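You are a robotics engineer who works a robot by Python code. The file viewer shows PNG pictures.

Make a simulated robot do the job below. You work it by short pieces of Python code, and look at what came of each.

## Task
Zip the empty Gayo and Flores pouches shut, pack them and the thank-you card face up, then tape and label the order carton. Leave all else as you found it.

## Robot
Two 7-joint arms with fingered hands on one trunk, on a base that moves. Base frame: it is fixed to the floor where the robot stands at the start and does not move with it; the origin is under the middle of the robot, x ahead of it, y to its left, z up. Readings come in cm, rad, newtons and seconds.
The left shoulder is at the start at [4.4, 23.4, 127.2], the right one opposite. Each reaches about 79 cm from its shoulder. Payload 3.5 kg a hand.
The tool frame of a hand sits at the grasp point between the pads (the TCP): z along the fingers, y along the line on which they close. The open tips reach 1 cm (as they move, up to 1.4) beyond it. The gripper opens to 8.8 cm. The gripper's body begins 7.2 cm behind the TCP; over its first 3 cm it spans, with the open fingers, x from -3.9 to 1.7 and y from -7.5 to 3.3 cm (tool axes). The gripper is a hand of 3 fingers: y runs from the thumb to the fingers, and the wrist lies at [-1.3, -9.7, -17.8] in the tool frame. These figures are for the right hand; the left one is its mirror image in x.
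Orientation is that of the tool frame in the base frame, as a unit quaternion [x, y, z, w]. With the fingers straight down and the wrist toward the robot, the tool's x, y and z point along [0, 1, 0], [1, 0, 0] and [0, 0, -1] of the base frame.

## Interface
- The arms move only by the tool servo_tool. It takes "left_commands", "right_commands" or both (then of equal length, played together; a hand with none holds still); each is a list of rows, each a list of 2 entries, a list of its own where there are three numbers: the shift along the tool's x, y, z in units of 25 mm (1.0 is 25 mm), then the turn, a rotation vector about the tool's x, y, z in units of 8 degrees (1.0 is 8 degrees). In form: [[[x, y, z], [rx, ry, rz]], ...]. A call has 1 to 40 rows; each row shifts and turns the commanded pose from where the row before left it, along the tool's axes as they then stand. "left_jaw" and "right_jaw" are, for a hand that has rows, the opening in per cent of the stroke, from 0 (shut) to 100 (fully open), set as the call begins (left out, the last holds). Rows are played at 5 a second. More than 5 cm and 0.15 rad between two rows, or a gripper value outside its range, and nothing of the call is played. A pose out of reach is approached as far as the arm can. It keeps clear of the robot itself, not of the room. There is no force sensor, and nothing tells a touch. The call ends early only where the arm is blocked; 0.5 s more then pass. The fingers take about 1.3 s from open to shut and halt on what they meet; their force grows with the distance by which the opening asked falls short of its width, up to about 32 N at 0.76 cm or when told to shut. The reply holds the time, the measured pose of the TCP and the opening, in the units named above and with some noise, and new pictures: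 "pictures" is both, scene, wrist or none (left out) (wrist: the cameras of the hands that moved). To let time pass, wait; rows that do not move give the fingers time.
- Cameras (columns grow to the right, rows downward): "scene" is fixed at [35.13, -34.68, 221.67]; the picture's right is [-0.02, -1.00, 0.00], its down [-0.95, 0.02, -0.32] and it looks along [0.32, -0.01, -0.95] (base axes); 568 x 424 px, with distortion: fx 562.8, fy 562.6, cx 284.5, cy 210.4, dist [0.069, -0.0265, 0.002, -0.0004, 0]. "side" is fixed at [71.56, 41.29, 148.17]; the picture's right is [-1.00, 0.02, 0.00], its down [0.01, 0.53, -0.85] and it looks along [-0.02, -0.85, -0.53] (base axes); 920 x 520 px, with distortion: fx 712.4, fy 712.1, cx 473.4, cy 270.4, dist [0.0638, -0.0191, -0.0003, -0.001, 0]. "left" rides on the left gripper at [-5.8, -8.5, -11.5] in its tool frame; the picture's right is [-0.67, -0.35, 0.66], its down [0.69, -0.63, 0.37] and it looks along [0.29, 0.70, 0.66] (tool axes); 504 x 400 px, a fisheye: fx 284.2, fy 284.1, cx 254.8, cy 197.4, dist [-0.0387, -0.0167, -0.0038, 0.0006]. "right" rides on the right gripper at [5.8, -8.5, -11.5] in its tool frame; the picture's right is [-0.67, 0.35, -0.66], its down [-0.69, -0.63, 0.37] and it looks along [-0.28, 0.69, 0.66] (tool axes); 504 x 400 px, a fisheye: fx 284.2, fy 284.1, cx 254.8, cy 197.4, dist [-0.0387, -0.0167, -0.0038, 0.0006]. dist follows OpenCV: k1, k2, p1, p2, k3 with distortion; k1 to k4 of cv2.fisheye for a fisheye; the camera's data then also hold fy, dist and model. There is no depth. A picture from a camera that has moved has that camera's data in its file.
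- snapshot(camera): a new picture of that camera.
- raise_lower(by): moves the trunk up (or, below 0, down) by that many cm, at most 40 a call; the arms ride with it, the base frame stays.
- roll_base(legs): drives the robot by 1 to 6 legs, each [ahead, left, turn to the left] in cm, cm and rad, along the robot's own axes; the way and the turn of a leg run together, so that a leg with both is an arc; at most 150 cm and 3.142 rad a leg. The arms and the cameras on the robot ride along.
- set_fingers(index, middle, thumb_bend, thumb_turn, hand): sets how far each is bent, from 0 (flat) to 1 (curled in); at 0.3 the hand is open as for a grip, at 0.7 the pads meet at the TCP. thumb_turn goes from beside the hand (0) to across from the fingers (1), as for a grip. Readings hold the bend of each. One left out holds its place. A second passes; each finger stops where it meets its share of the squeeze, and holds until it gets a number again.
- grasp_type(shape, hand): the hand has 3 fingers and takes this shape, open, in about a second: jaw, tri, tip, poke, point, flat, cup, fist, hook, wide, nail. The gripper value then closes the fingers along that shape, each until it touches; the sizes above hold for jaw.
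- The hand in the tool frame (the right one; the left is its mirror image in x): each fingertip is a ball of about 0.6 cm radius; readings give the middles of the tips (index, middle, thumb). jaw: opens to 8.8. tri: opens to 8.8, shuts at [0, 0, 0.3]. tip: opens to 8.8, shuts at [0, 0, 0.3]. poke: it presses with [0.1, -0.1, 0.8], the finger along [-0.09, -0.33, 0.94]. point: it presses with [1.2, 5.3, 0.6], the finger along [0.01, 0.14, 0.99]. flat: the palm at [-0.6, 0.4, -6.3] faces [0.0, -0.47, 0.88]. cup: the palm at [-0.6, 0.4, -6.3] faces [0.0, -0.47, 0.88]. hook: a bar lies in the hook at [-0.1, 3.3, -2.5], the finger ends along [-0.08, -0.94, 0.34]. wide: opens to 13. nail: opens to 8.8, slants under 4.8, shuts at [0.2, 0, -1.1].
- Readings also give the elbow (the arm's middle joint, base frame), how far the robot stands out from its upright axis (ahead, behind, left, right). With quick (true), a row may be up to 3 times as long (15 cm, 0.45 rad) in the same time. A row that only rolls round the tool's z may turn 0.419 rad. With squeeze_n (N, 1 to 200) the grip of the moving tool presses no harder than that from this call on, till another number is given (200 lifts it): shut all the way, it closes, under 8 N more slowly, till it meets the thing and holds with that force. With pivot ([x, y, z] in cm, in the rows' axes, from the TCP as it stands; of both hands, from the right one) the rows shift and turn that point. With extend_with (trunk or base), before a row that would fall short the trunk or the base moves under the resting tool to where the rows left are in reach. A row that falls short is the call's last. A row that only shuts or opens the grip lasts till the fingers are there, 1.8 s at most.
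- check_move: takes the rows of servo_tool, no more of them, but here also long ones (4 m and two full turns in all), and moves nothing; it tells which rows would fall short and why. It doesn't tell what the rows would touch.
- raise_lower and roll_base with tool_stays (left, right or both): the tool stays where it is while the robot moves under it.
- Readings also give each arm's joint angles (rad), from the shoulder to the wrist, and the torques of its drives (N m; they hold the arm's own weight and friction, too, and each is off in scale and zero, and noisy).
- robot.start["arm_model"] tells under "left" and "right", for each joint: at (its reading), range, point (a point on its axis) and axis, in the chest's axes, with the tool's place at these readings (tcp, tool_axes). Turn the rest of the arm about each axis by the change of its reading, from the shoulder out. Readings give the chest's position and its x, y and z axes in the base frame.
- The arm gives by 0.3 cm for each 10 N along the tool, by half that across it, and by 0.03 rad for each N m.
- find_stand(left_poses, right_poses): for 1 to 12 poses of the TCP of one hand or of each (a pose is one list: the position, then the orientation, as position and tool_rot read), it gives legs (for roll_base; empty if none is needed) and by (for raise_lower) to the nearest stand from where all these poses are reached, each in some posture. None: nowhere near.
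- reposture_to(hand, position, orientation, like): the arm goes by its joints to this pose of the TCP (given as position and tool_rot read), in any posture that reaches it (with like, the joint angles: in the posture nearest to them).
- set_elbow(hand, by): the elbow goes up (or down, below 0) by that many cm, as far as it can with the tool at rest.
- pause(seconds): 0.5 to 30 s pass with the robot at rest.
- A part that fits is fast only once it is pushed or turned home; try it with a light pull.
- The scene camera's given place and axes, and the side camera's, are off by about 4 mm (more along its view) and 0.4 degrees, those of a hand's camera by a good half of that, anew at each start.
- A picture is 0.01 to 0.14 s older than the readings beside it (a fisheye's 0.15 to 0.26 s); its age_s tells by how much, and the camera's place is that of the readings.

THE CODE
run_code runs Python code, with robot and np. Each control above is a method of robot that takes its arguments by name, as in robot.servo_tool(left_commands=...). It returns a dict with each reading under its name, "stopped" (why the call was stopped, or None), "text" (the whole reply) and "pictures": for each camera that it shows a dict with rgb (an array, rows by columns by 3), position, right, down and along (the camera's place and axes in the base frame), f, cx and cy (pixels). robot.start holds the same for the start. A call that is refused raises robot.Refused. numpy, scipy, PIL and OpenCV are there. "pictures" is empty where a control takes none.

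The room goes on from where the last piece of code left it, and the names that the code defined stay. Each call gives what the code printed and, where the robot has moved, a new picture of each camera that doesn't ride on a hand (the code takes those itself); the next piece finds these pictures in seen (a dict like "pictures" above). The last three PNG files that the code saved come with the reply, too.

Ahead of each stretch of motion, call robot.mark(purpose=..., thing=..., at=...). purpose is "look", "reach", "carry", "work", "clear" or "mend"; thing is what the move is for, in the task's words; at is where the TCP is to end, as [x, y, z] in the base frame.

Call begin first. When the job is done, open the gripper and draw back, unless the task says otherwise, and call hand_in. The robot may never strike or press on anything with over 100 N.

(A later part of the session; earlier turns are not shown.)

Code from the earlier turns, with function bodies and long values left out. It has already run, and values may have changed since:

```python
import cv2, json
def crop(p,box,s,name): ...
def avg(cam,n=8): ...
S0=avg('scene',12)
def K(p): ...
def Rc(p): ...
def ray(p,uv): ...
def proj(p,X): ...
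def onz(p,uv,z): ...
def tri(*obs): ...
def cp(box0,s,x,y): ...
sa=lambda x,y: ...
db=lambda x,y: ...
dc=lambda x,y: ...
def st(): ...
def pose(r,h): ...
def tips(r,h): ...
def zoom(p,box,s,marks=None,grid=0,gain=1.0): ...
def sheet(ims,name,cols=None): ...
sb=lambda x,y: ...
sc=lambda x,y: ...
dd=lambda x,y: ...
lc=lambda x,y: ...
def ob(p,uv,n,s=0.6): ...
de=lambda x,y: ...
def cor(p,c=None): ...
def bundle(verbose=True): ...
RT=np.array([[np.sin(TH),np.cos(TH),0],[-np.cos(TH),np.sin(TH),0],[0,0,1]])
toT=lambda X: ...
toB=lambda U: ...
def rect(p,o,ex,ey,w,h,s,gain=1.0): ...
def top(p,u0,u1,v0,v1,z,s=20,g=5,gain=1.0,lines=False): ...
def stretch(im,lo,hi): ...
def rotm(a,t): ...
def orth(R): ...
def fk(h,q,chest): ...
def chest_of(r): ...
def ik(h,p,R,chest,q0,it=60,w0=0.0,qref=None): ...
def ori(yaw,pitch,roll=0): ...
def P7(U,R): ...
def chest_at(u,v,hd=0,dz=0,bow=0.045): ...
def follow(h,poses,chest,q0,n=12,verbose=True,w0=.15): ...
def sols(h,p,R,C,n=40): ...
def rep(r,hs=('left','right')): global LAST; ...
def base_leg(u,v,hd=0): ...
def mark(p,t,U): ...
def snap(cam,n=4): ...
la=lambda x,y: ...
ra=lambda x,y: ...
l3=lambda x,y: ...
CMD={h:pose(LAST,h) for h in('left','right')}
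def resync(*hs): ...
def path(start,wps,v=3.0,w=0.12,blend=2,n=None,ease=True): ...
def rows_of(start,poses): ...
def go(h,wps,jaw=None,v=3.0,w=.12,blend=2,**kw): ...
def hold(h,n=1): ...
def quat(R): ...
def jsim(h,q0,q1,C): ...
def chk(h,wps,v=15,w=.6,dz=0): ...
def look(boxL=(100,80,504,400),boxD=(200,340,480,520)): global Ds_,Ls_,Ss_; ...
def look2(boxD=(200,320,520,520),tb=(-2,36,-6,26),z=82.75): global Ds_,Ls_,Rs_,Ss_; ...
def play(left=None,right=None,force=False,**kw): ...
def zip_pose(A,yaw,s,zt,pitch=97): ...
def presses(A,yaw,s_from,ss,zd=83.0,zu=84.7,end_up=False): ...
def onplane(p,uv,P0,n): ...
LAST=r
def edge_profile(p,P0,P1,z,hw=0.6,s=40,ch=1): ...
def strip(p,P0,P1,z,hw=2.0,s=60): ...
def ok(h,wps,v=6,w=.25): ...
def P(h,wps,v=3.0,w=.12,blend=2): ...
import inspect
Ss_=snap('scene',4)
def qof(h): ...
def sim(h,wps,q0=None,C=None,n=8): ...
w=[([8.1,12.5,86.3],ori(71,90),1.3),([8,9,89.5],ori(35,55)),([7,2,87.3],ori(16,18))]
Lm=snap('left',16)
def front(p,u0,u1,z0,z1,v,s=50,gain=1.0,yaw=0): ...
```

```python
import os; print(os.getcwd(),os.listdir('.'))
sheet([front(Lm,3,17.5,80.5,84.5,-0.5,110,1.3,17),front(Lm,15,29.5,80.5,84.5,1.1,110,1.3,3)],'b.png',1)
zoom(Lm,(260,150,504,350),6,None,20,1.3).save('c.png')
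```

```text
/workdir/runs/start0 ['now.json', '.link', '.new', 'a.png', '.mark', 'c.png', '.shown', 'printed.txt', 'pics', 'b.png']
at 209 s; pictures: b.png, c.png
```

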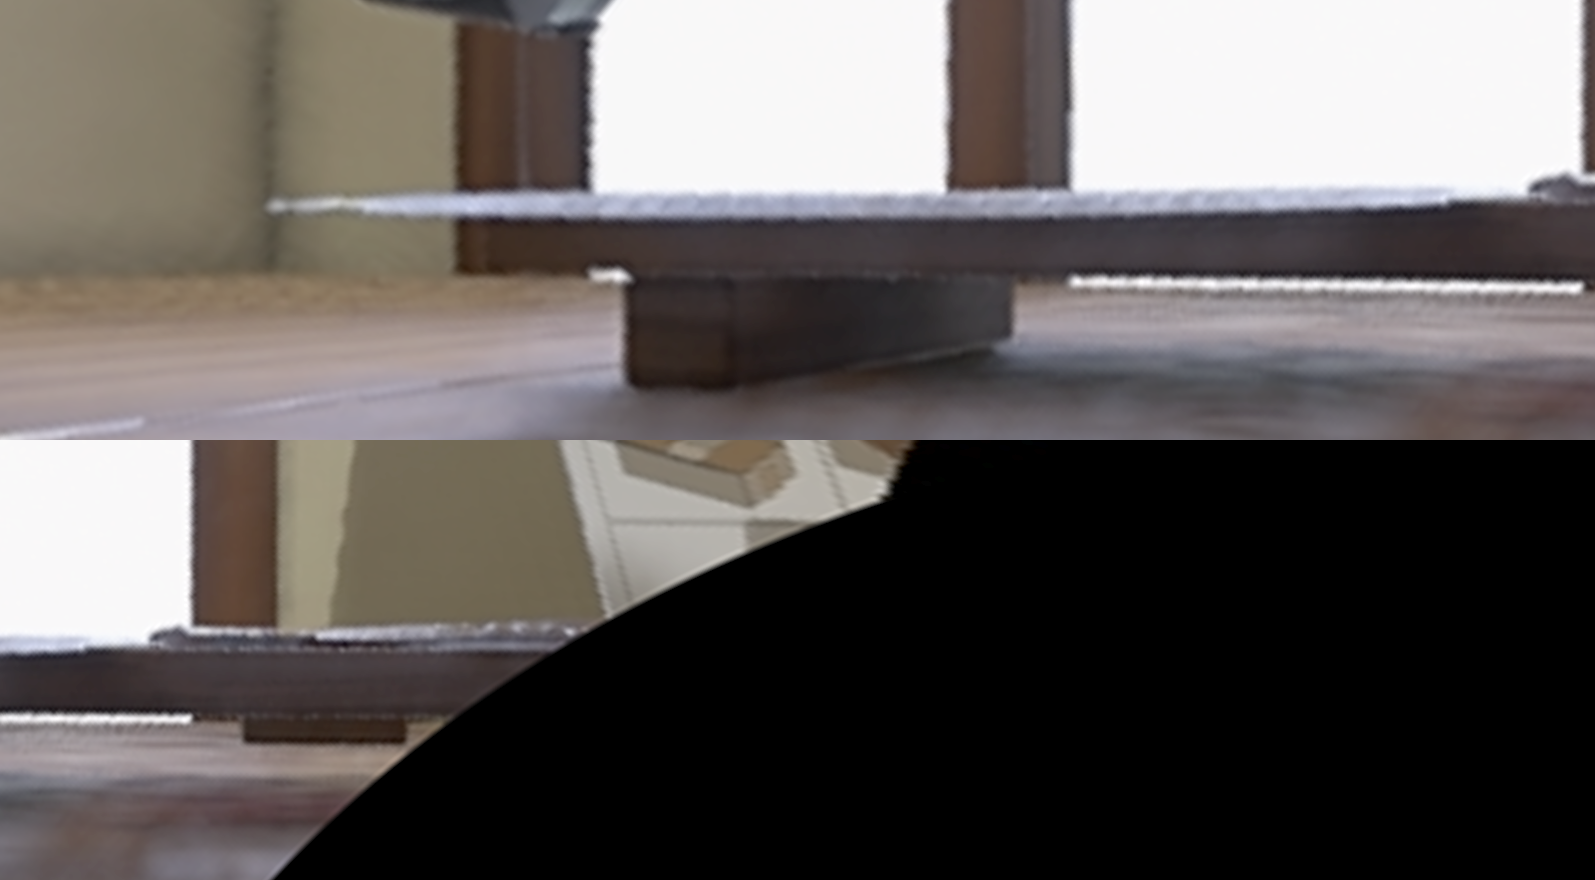

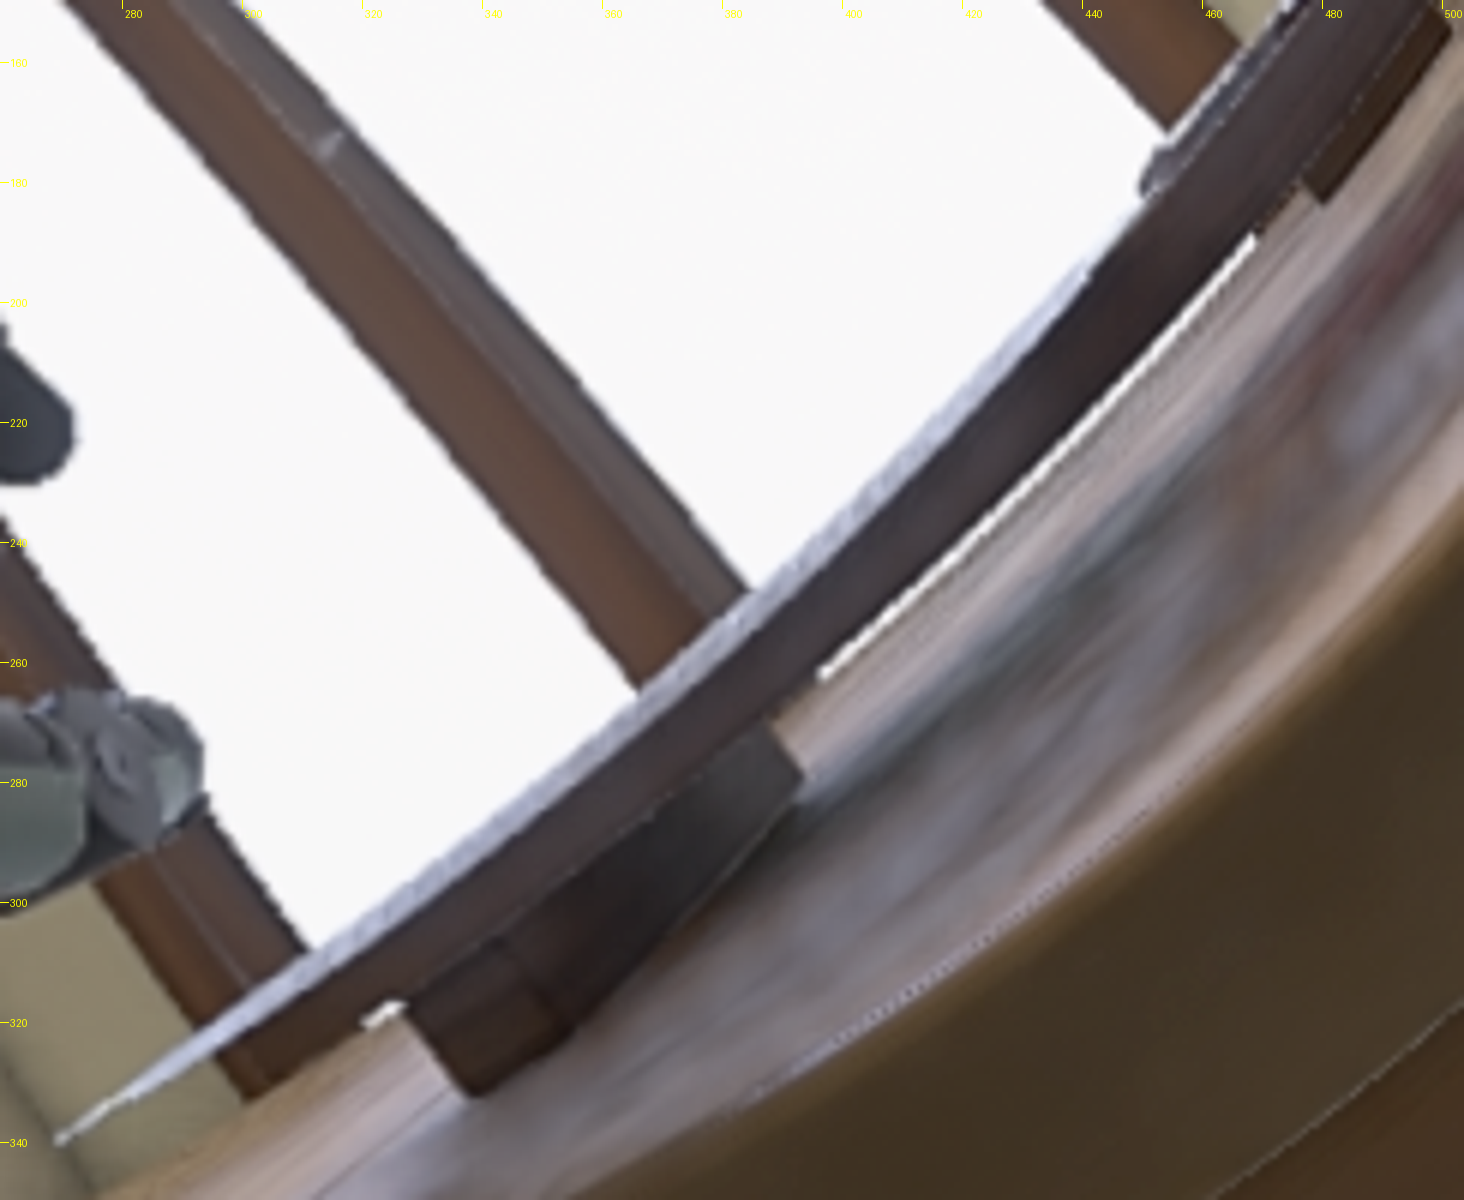

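```python
Ss_=snap('scene',6); Ds_=snap('side',6)
sheet([top(Ss_,-2,31,-3,11,82.7,45),top(Ds_,-2,31,-3,11,82.7,45)],'b.png',1)
tail=[([6,-2.5,84],ori(17,12)),([5.2,2,83],ori(17,12))]
for mid in ([],[([8,0,89],ori(16,35))],[([8,0,89],ori(16,45))],[([8,0,89],ori(0,45))],[([8,2,90],ori(-15,45))],[([8,0,89],ori(20,58))],[([8,0,89],ori(16,18,25))],[([8,0,89],ori(16,18,-25))]):
    print(ok('left',mid+tail))
```

```text
(False, [1, 2], 'left hand would fall short: row 1, 2 (row 1: joint 7 at its end (1 is at the shoulder); short by 1.0 cm and 0.017 rad; another posture of the arm reaches the last pose; with extend_with the robot looks for a place from which the rows are in reach)')
(False, [2, 4, 5], 'left hand would fall short: row 4, 5 (row 4: joint 7 at its end (1 is at the shoulder); short by 0.5 cm and 0.035 rad; another posture of the arm reaches the last pose; with extend_with the robot looks for a place from which the rows are in reach)')
(False, [2, 5, 6], 'left hand would fall short: row 5, 6 (row 5: joint 7 at its end (1 is at the shoulder); short by 0.4 cm and 0.035 rad; another posture of the arm reaches the last pose; with extend_with the robot looks for a place from which the rows are in reach)')
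(False, [3, 6, 7], 'left hand would fall short: row 6, 7 (row 6: joint 7 at its end (1 is at the shoulder); short by 0.6 cm and 0.07 rad; another posture of the arm reaches the last pose; with extend_with the robot looks for a place from which the rows are in reach)')
(False, [3, 7, 8], 'left hand would fall short: row 3, 4, 7, 8 (row 3: joint 7 at its end (1 is at the shoulder); short by 0.5 cm and 0.122 rad; another posture of the arm reaches the last pose; with extend_with the robot looks for a place from which the rows are in reach)')
(False, [3, 7, 8], 'left hand would fall short: row 8 (row 8: joint 7 at its end (1 is at the shoulder); short by 3.4 cm and 0.035 rad; another posture of the arm reaches the last pose; with extend_with the robot looks for a place from which the rows are in reach)')
(False, [2, 4, 5], 'left hand would fall short: row 4, 5 (row 4: joint 7 at its end (1 is at the shoulder); short by 0.7 cm and 0.052 rad; another posture of the arm reaches the last pose; with extend_with the robot looks for a place from which the rows are in reach)')
(False, [2, 4, 5], 'left hand would fall short: row 4, 5 (row 4: joint 7 at its end (1 is at the shoulder); short by 2.2 cm and 0.157 rad; another posture of the arm reaches the last pose; with extend_with the robot looks for a place from which the rows are in reach)')
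at 209 s; pictures: scene, side, b.png
```

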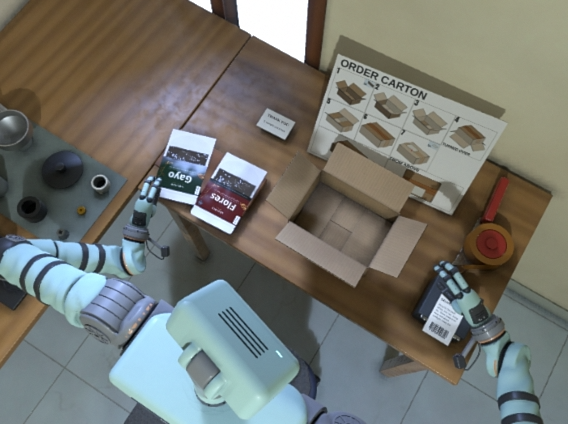

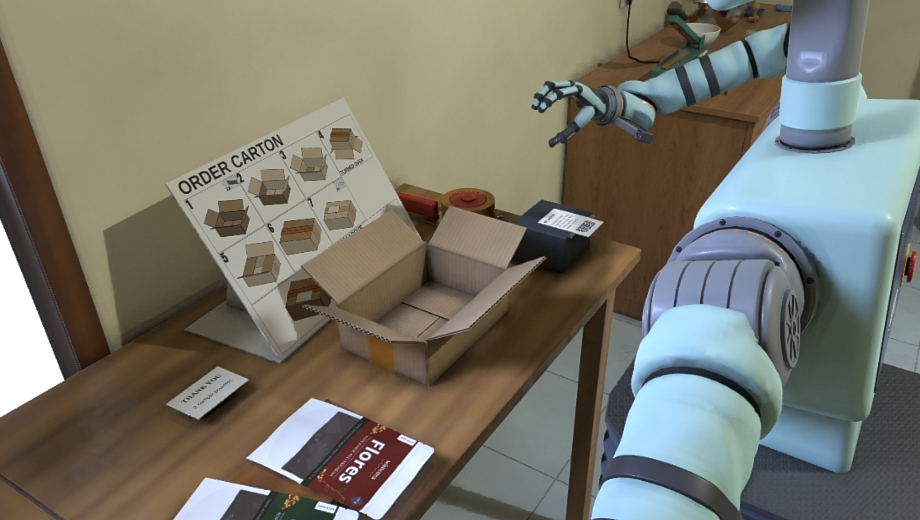

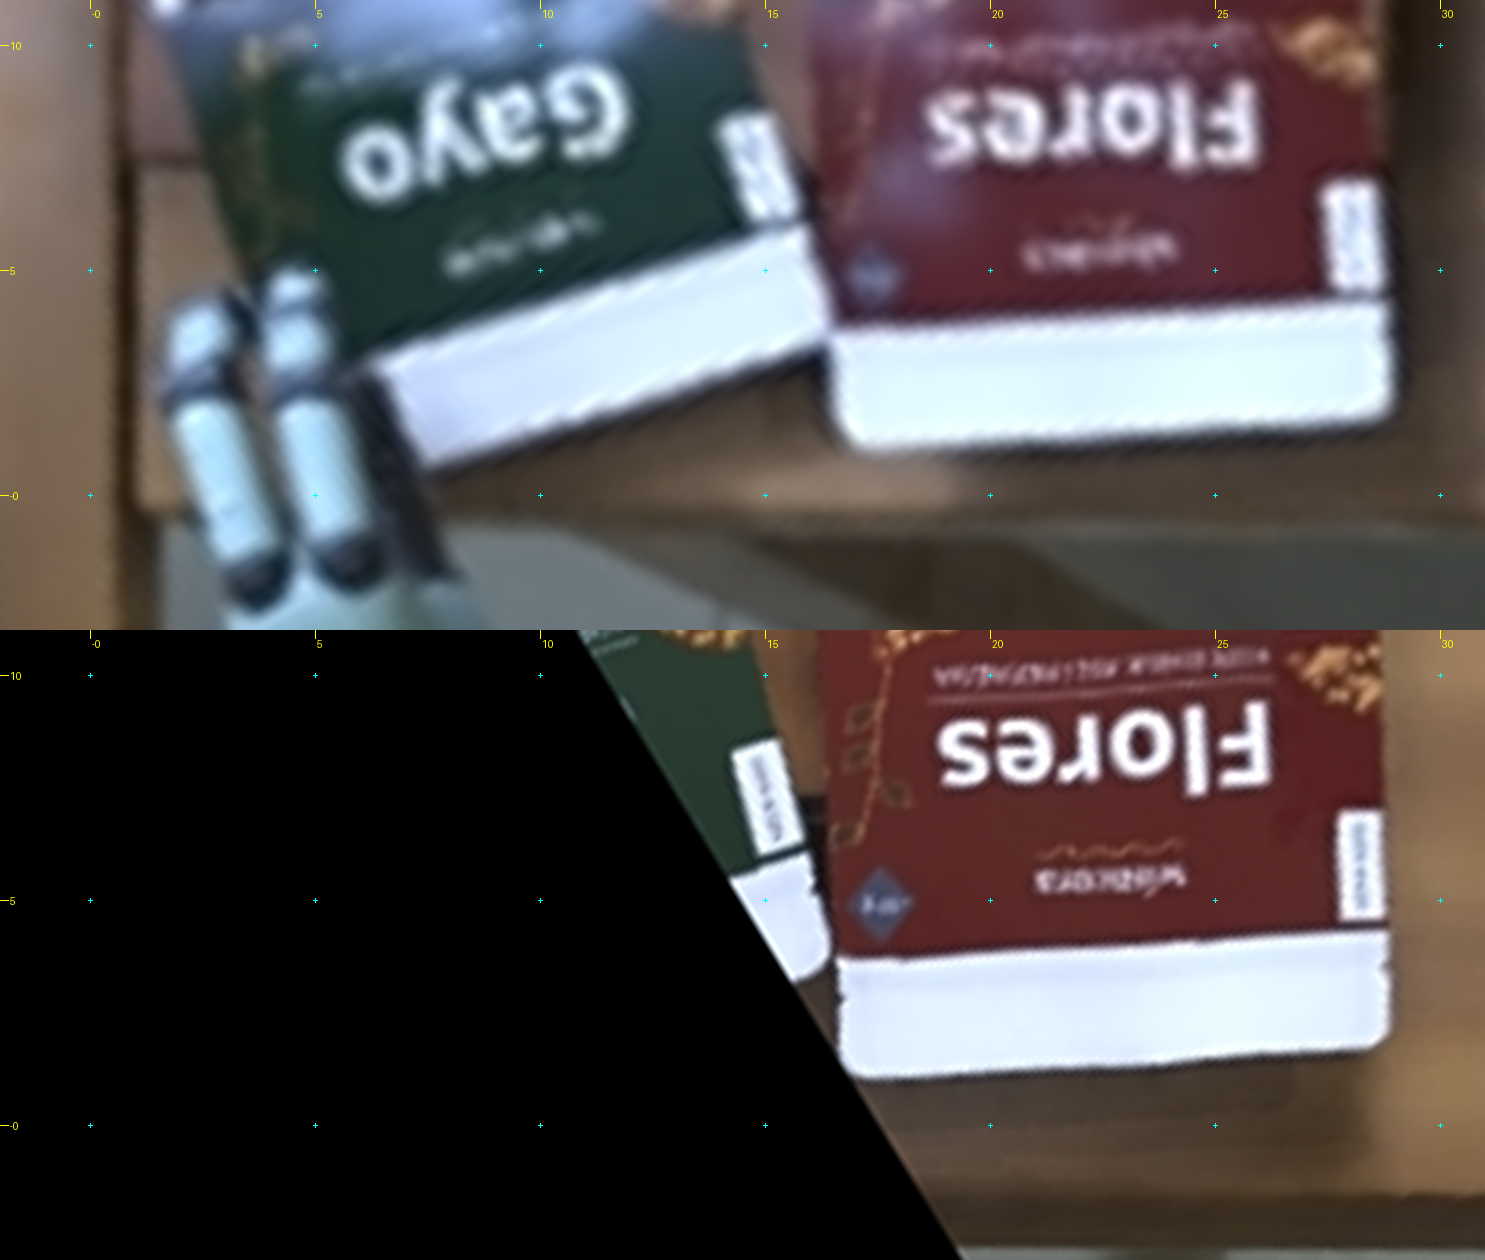

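```python
for yw,pt,rl in [(17,12,0),(22,12,0),(27,12,0),(12,12,0),(17,20,0),(17,25,0),(17,12,6),(17,12,-6),(22,18,0),(22,18,-5),(22,18,5)]:
    R=ori(yw,pt,rl)
    a=ok('left',[([6.8,-1.8,85],R),([6.3,-1.8,83],R),([5.3,2,83],R),([15.3,5,83],R)])
    print(yw,pt,rl,a[0],a[2][:150])
print(LAST['trunk travel left (down, up)'])
C=chest_of(LAST)
for du,dz in [(0,0),(-6,0),(-10,0),(0,-6),(0,6),(-8,-5)]:
    C2=(C[0]+RT@np.array([du,0,dz]),C[1])
    q,e,Pp=ik('left',toB([5.3,2,83]),ori(17,12),C2,qof('left'),it=200,w0=.1); print(du,dz,q,e)
```

```text
17 12 0 False left hand would fall short: row 2, 3 (row 2: joint 7 at its end (1 is at the shoulder); short by 1.7 cm and 0.0 rad; another posture of the arm reache
22 12 0 True every row is in reach
27 12 0 True every row is in reach
12 12 0 False left hand would fall short: row 1, 2, 3, 4 (row 1: joint 7 at its end (1 is at the shoulder); short by 1.3 cm and 0.035 rad; another posture of the ar
17 20 0 True every row is in reach
17 25 0 True every row is in reach
17 12 6 True every row is in reach
17 12 -6 False left hand would fall short: row 1, 2, 3 (row 1: joint 7 at its end (1 is at the shoulder); short by 0.7 cm and 0.017 rad; another posture of the arm r
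22 18 0 True every row is in reach
22 18 -5 True every row is in reach
22 18 5 True every row is in reach
[-22.9, 22.5]
0 0 [-0.37  0.83 -0.35  1.71 -1.54 -1.41  2.97] 1.4272788429564942
-6 0 [-0.33  0.78 -0.46  1.81 -1.51 -1.46  2.87] 0.0040072346050559
-10 0 [-0.3   0.73 -0.55  1.85 -1.51 -1.49  2.77] 0.0033221530679558493
0 -6 [-0.49  0.88 -0.2   1.95 -1.51 -1.27  2.88] 0.004325273407229459
0 6 [-0.25  0.75 -0.46  1.44 -1.56 -1.55  2.97] 5.307291447317858
-8 -5 [-0.4   0.8  -0.41  2.03 -1.48 -1.37  2.68] 8.113311569202627e-08
at 209 s; pictures: scene, side
```

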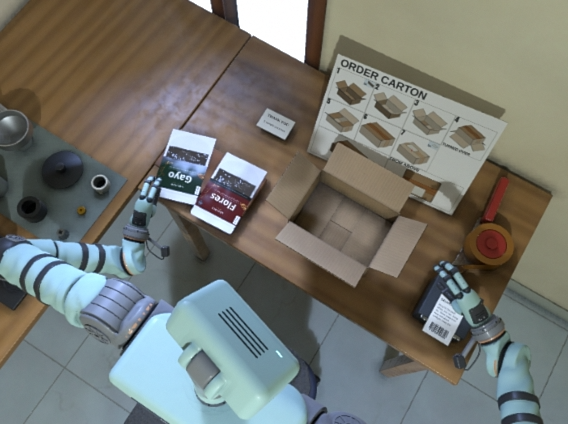

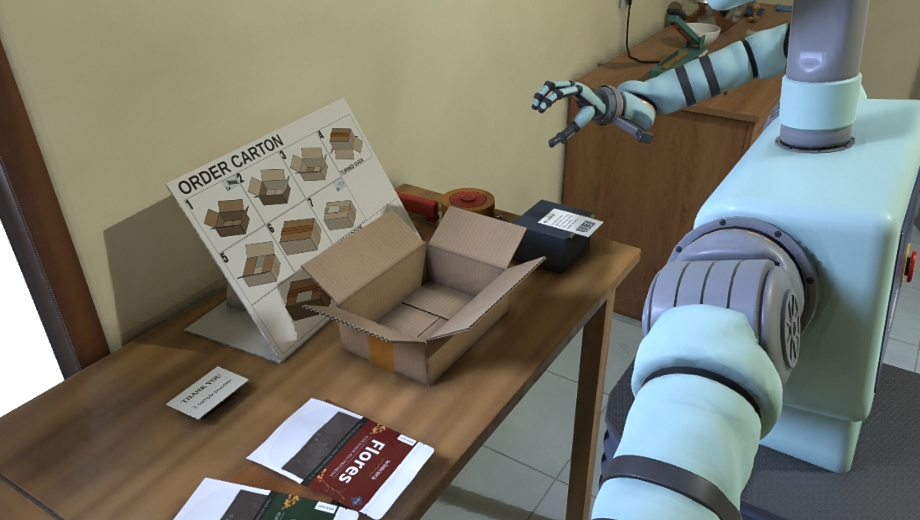

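```python
def pinchU(A,yaw,s,R,z=83.25,back=0):
    d=np.array([np.cos(np.radians(yaw)),np.sin(np.radians(yaw)),0]); n=np.array([-d[1],d[0],0])
    Pt=np.array([A[0],A[1],z])+d*s-n*back
    return Pt-RT.T@(R@np.array([0,-.05,.3]))
GA=(4.55,1.96); GY=17.4; RG=ori(22,13)
mark('reach','Gayo pouch zip',pinchU(GA,GY,.9,RG))
r=go('left',[(pinchU(GA,GY,1.2,RG,85.3,4.0),RG),(pinchU(GA,GY,.9,RG,83.35,3.9),RG,1.5),(pinchU(GA,GY,.9,RG,83.25),RG,1.2)],jaw=24,v=2,squeeze_n=14)
print(np.round([toT(x) for x in tips(r,'left')],2))
look2(tb=(-2,31,-6,22))
```

```text
t 210.9 stopped: None
  left tcp [ 5.61  2.06 83.08] z [-0.36  0.9  -0.23] y [-0.09  0.21  0.97] w 2.23 bend [0.61, 0.61, 0.59, 1.0] 
     q [-0.24  1.01 -0.64  1.76 -1.12 -1.75  3.  ] elb [  2. -34.  98.]
   off left [ 0.09  0.1  -0.29] [-0.15 -0.41  0.02]
[[ 5.84  2.9  84.55]
 [ 4.59  2.36 84.55]
 [ 5.71  1.92 81.43]]
at 211 s; pictures: scene, side, a.png
```

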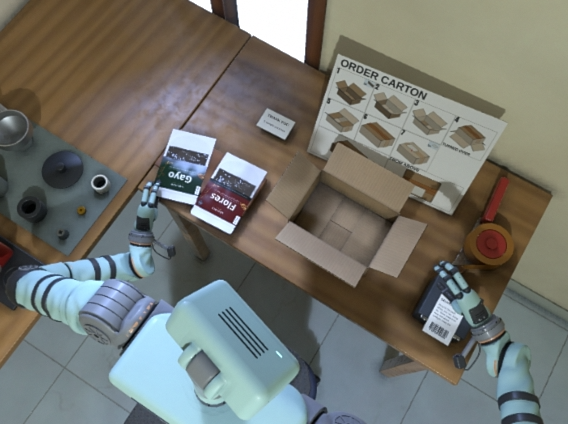

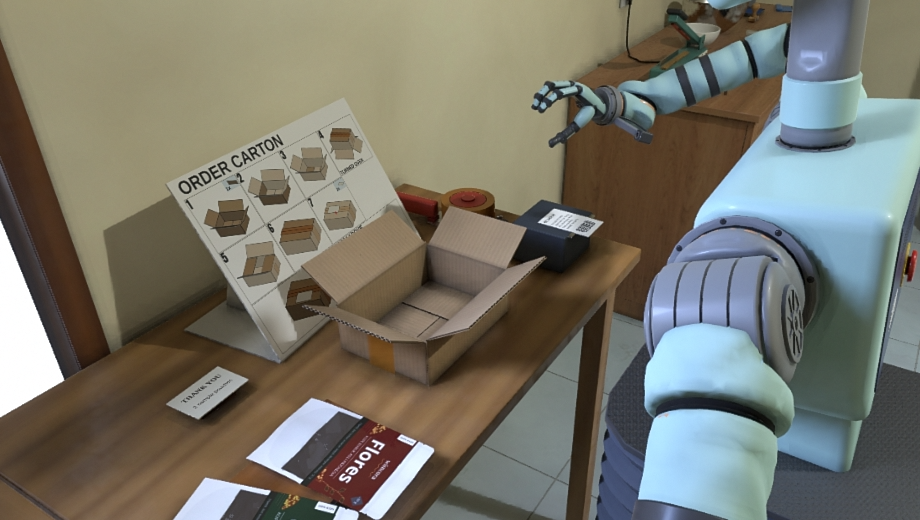

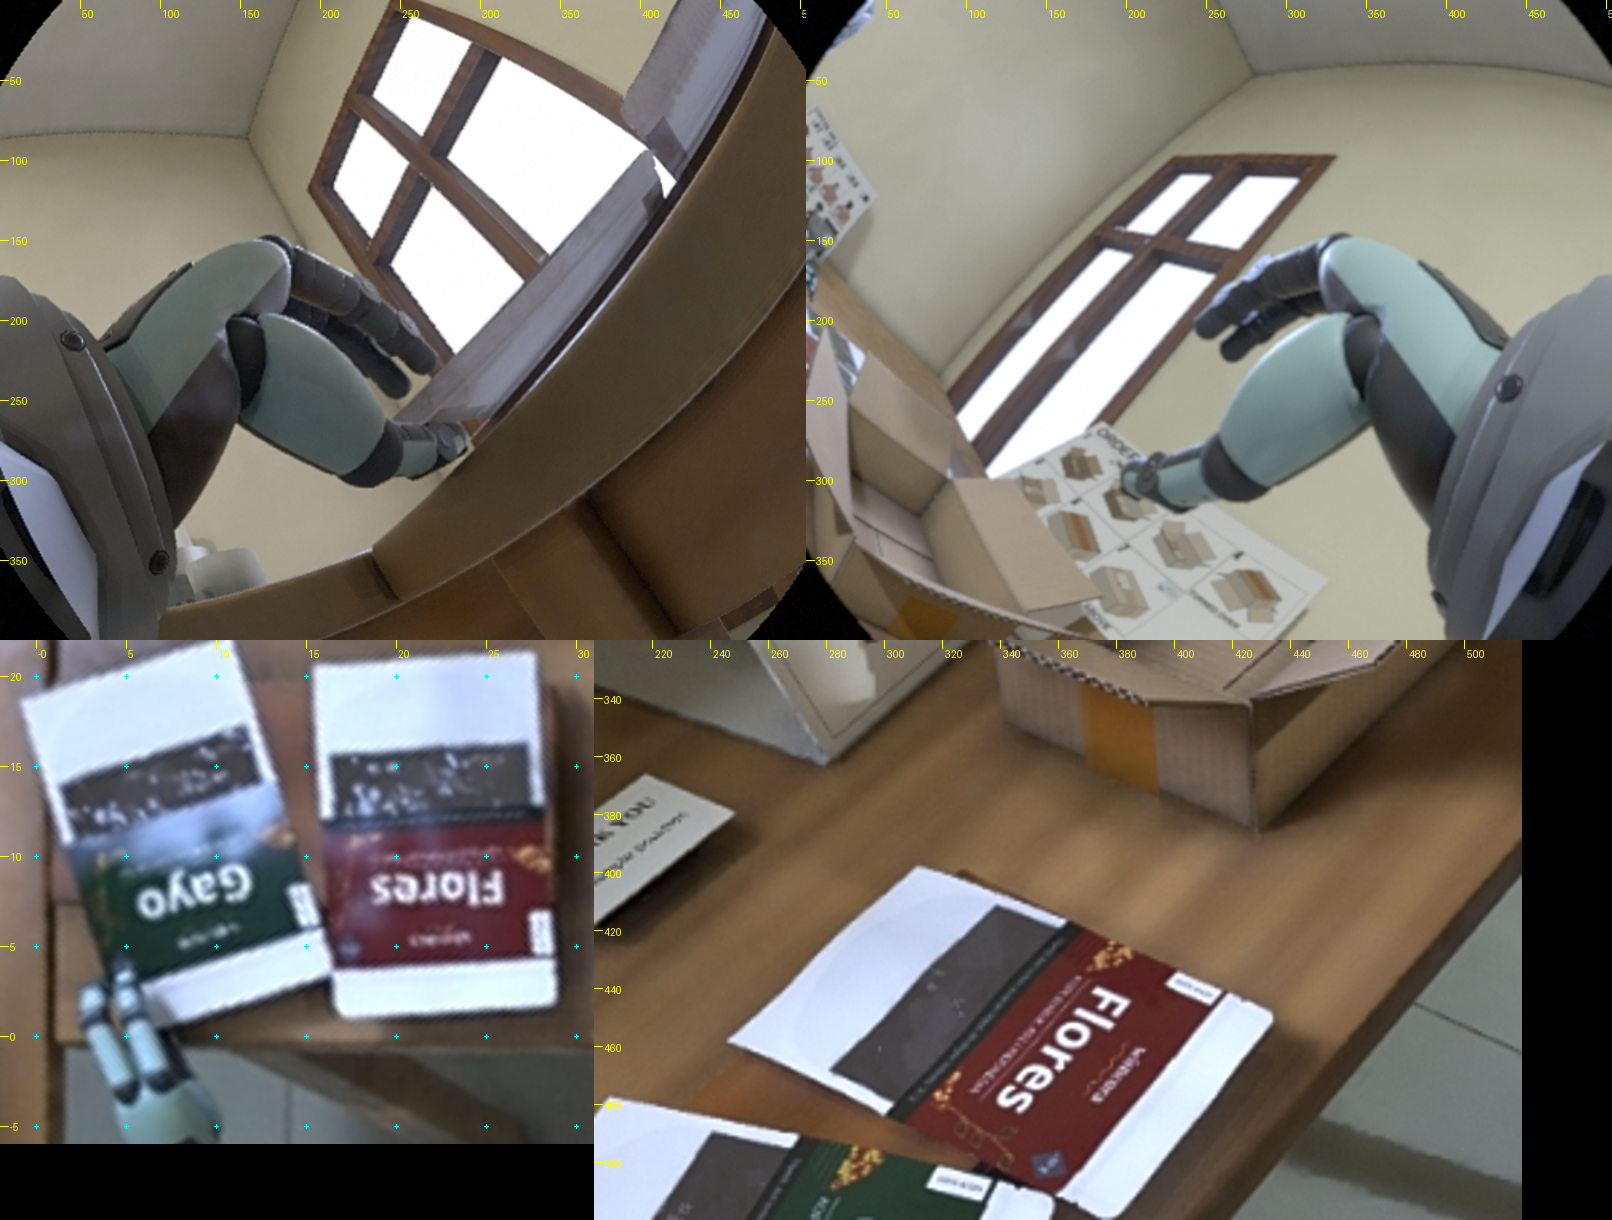

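```python
Lb=snap('left',12)
mark('work','Gayo pouch zip',pinchU(GA,GY,11.2,RG))
r=robot.set_fingers(hand='left',index=.718,middle=.718,thumb_bend=.718); LAST=r
print(r['left_bend'],r['left_width'],np.array(r['left_fingertips']))
Lc=snap('left',4)
sheet([zoom(Lb,(230,0,504,310),3.4,None,20,1.6),zoom(Lc,(230,0,504,310),3.4,None,20,1.6)],'b.png')
```

```text
[0.69, 0.7, 0.7, 1.0] 0.0 [[-0.5   0.77  0.34]
 [ 1.07  0.53  0.32]
 [-0.14 -0.69  0.15]]
at 212 s; pictures: scene, side, b.png
```

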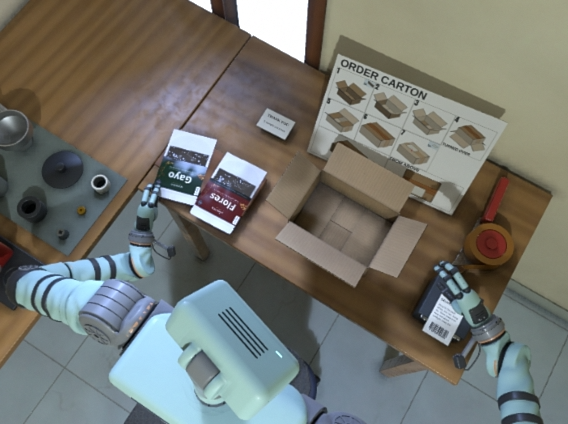

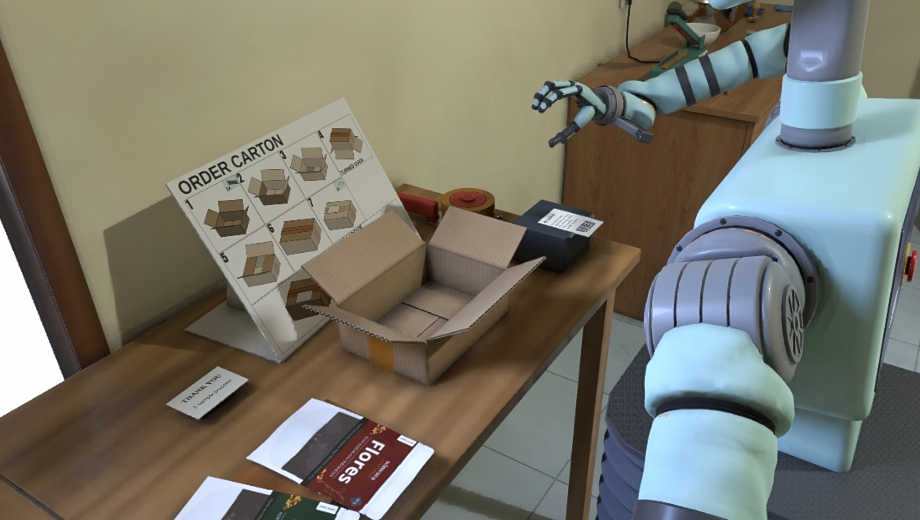

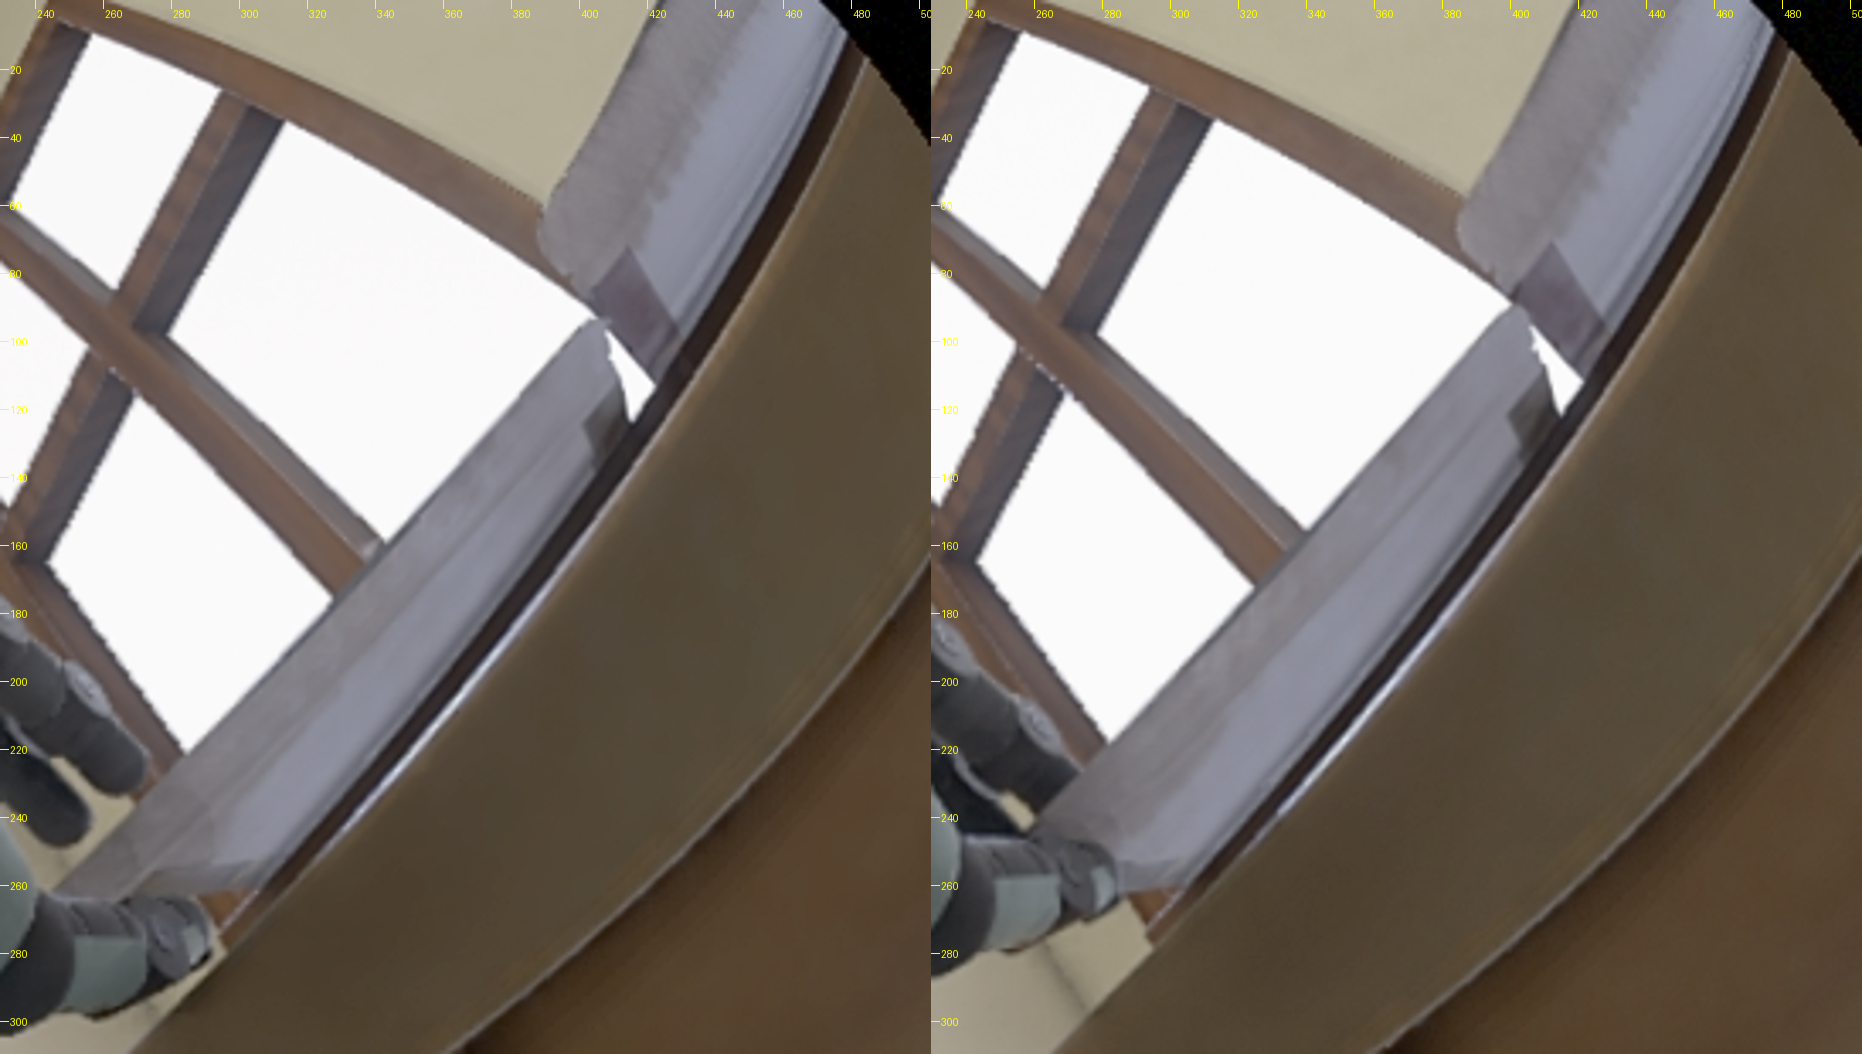

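```python
def gimg(p,box=(-6,36,-6,28),s=10,z=82.75):
    a=np.array(rect(p,toB([box[0],box[3],z]),RT[:,0],-RT[:,1],box[1]-box[0],box[3]-box[2],s)).astype(np.float32)
    return cv2.GaussianBlur(a.min(2),(0,0),1.2)
def uv2px(U,box=(-6,36,-6,28),s=10): U=np.array(U,float); return np.stack([(U[...,0]-box[0])*s-.5,(box[3]-U[...,1])*s-.5],-1)
def px2uv(x,box=(-6,36,-6,28),s=10): x=np.array(x,float); return np.stack([(x[...,0]+.5)/s+box[0],box[3]-(x[...,1]+.5)/s],-1)
class Track:
    def __init__(s,p,A,yaw,t0=3.5):
        s.A0=np.array(A,float); s.y0=yaw; s.ref=gimg(p); d=np.array([np.cos(np.radians(yaw)),np.sin(np.radians(yaw))]); n=np.array([-d[1],d[0]])
        s.d=d; poly=[s.A0+d*a+n*b for a,b in((-.7,t0),(12.7,t0),(12.7,18),(-.7,18))]
        s.mask=np.zeros(s.ref.shape,np.uint8); cv2.fillPoly(s.mask,[np.round(uv2px(poly)).astype(np.int32)],255); s.W=np.eye(2,3,dtype=np.float32)
    def __call__(s,p):
        cc,W=cv2.findTransformECC(gimg(p),s.ref,s.W.copy(),cv2.MOTION_EUCLIDEAN,(3,80,1e-5),s.mask,3); s.W=W
        Wi=cv2.invertAffineTransform(W); f=lambda U:px2uv(Wi@np.append(uv2px(U),1))
        a,b=f(s.A0),f(s.A0+12*s.d); return a,np.degrees(np.arctan2(*(b-a)[::-1])),cc
TG=Track(Ss_,GA,GY)
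def pinch_run(T,ss,R,z=83.3,bend=.718,jaw=22):
    out=[]
    for s in ss:
        A,yw,cc=T(snap('scene',1)); Rr=R(yw) if callable(R) else R
        U=pinchU(A,yw,s,Rr,z)-np.array([.08,.1,0]); p0=CMD['left'][0]; p1=toB(U)
        assert np.linalg.norm(p1-p0)<2.2 and cc>.9,(p1-p0,cc)
        r=play(left=[(p0+(p1-p0)*.1,Rr),(p1,Rr)],lj=jaw,quiet=True,force=True); w=r['left_width']
        r=robot.set_fingers(hand='left',index=bend,middle=bend,thumb_bend=bend); globals()['LAST']=r
        tp=np.array([toT(x) for x in tips(r,'left')]); d=np.array([np.cos(np.radians(yw)),np.sin(np.radians(yw))]); n=np.array([-d[1],d[0]])
        print('s %.1f A'%s,A,'yaw %.1f cc %.3f w %.2f'%(yw,cc,w),'bend',r['left_bend'][:3],'s',(tp[:,:2]-A)@d,'n',(tp[:,:2]-A)@n,'z',tp[:,2],'t %.1f'%r['time_s'])
    return r
print(TG(snap('scene',1)))
r=pinch_run(TG,[2.05,3.2,4.35],RG)
Lc=snap('left',4); Sx=snap('scene',2)
sheet([zoom(Lc,(200,0,504,310),3.4,None,20,1.6),top(Sx,-2,31,-6,24,82.75,25)],'b.png')
```

```text
(array([4.47, 1.98]), np.float64(16.281347328360138), 0.9906235268191617)
s 2.0 A [4.47 1.98] yaw 16.3 cc 0.991 w 2.00 bend [0.7, 0.71, 0.7] s [2.52 1.22 2.22] n [ 0.23 -0.01 -0.15] z [83.45 83.36 82.19] t 214.2
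s 3.2 A [4.48 1.95] yaw 16.7 cc 0.986 w 1.85 bend [0.7, 0.71, 0.69] s [3.53 2.18 3.17] n [ 0.17 -0.06 -0.28] z [83.55 83.48 82.37] t 216.3
s 4.3 A [4.5  1.97] yaw 16.9 cc 0.973 w 2.00 bend [0.7, 0.7, 0.7] s [4.89 3.47 4.58] n [-0.21 -0.32 -0.39] z [83.51 83.52 82.31] t 218.4
at 219 s; pictures: scene, side, b.png
```

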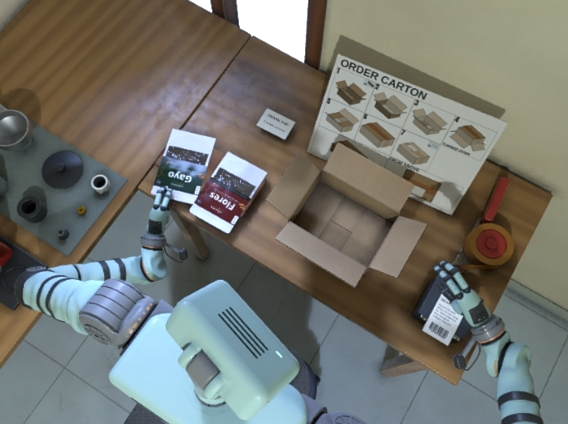

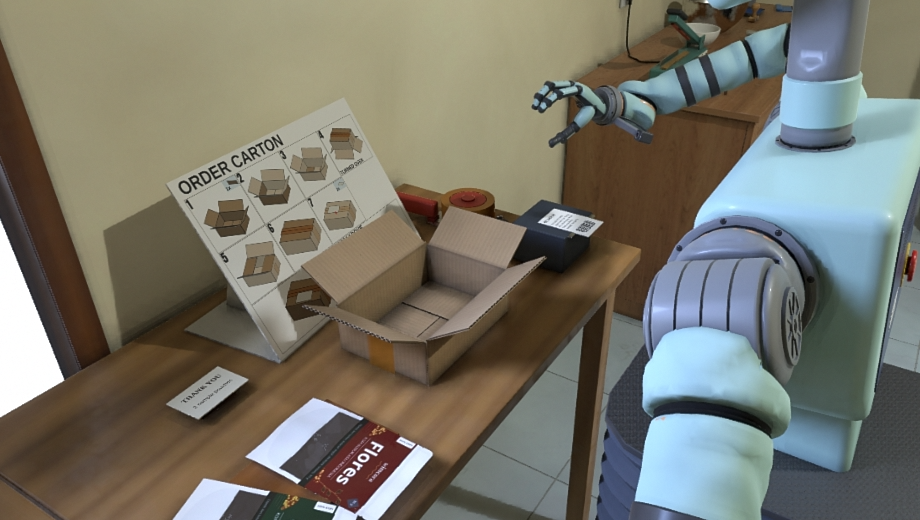

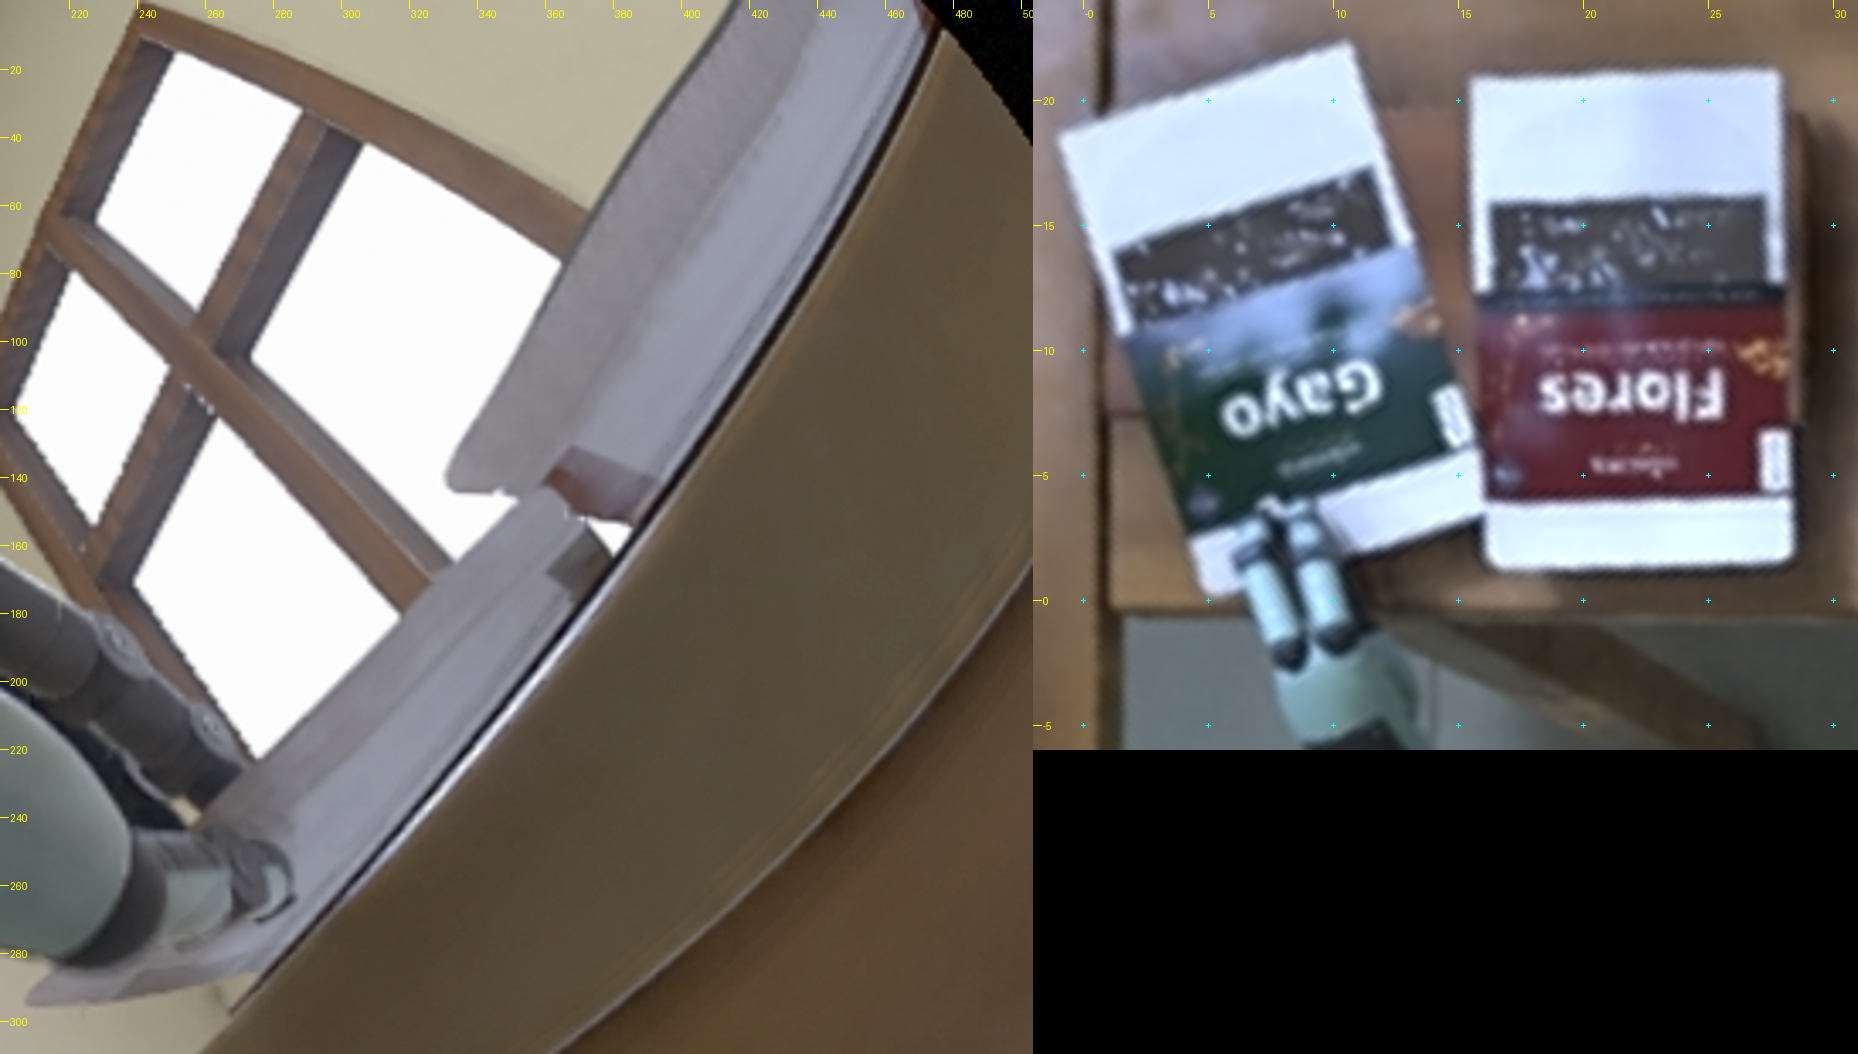

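```python
src=inspect.getsource(pinch_run).replace('np.array([.08,.1,0])','np.array([.12,-.04,0])'); exec(src)
r=pinch_run(TG,[5.5,6.65,7.8,8.95],ori(21,13))
Lc=snap('left',4); Sx=snap('scene',2)
sheet([zoom(Lc,(200,0,504,340),3.2,None,20,1.6),top(Sx,-2,31,-6,24,82.75,25)],'b.png')
```

```text
s 5.5 A [4.54 1.97] yaw 17.8 cc 0.990 w 1.83 bend [0.7, 0.71, 0.7] s [6.06 4.8  5.66] n [ 0.1  -0.12 -0.21] z [83.67 83.63 82.34] t 220.8
s 6.7 A [4.5  1.87] yaw 17.7 cc 0.992 w 1.71 bend [0.7, 0.71, 0.7] s [7.21 5.71 6.9 ] n [ 0.07 -0.07 -0.2 ] z [83.54 83.35 82.16] t 222.8
s 7.8 A [4.51 1.96] yaw 17.8 cc 0.990 w 1.91 bend [0.69, 0.71, 0.68] s [8.27 6.82 7.96] n [ 0.25  0.12 -0.17] z [83.71 83.56 82.45] t 224.7
s 8.9 A [4.45 2.17] yaw 17.6 cc 0.972 w 1.87 bend [0.7, 0.71, 0.69] s [9.55 7.95 9.06] n [ 0.18 -0.03 -0.16] z [83.77 83.78 82.63] t 227.2
at 228 s; pictures: scene, side, b.png
```

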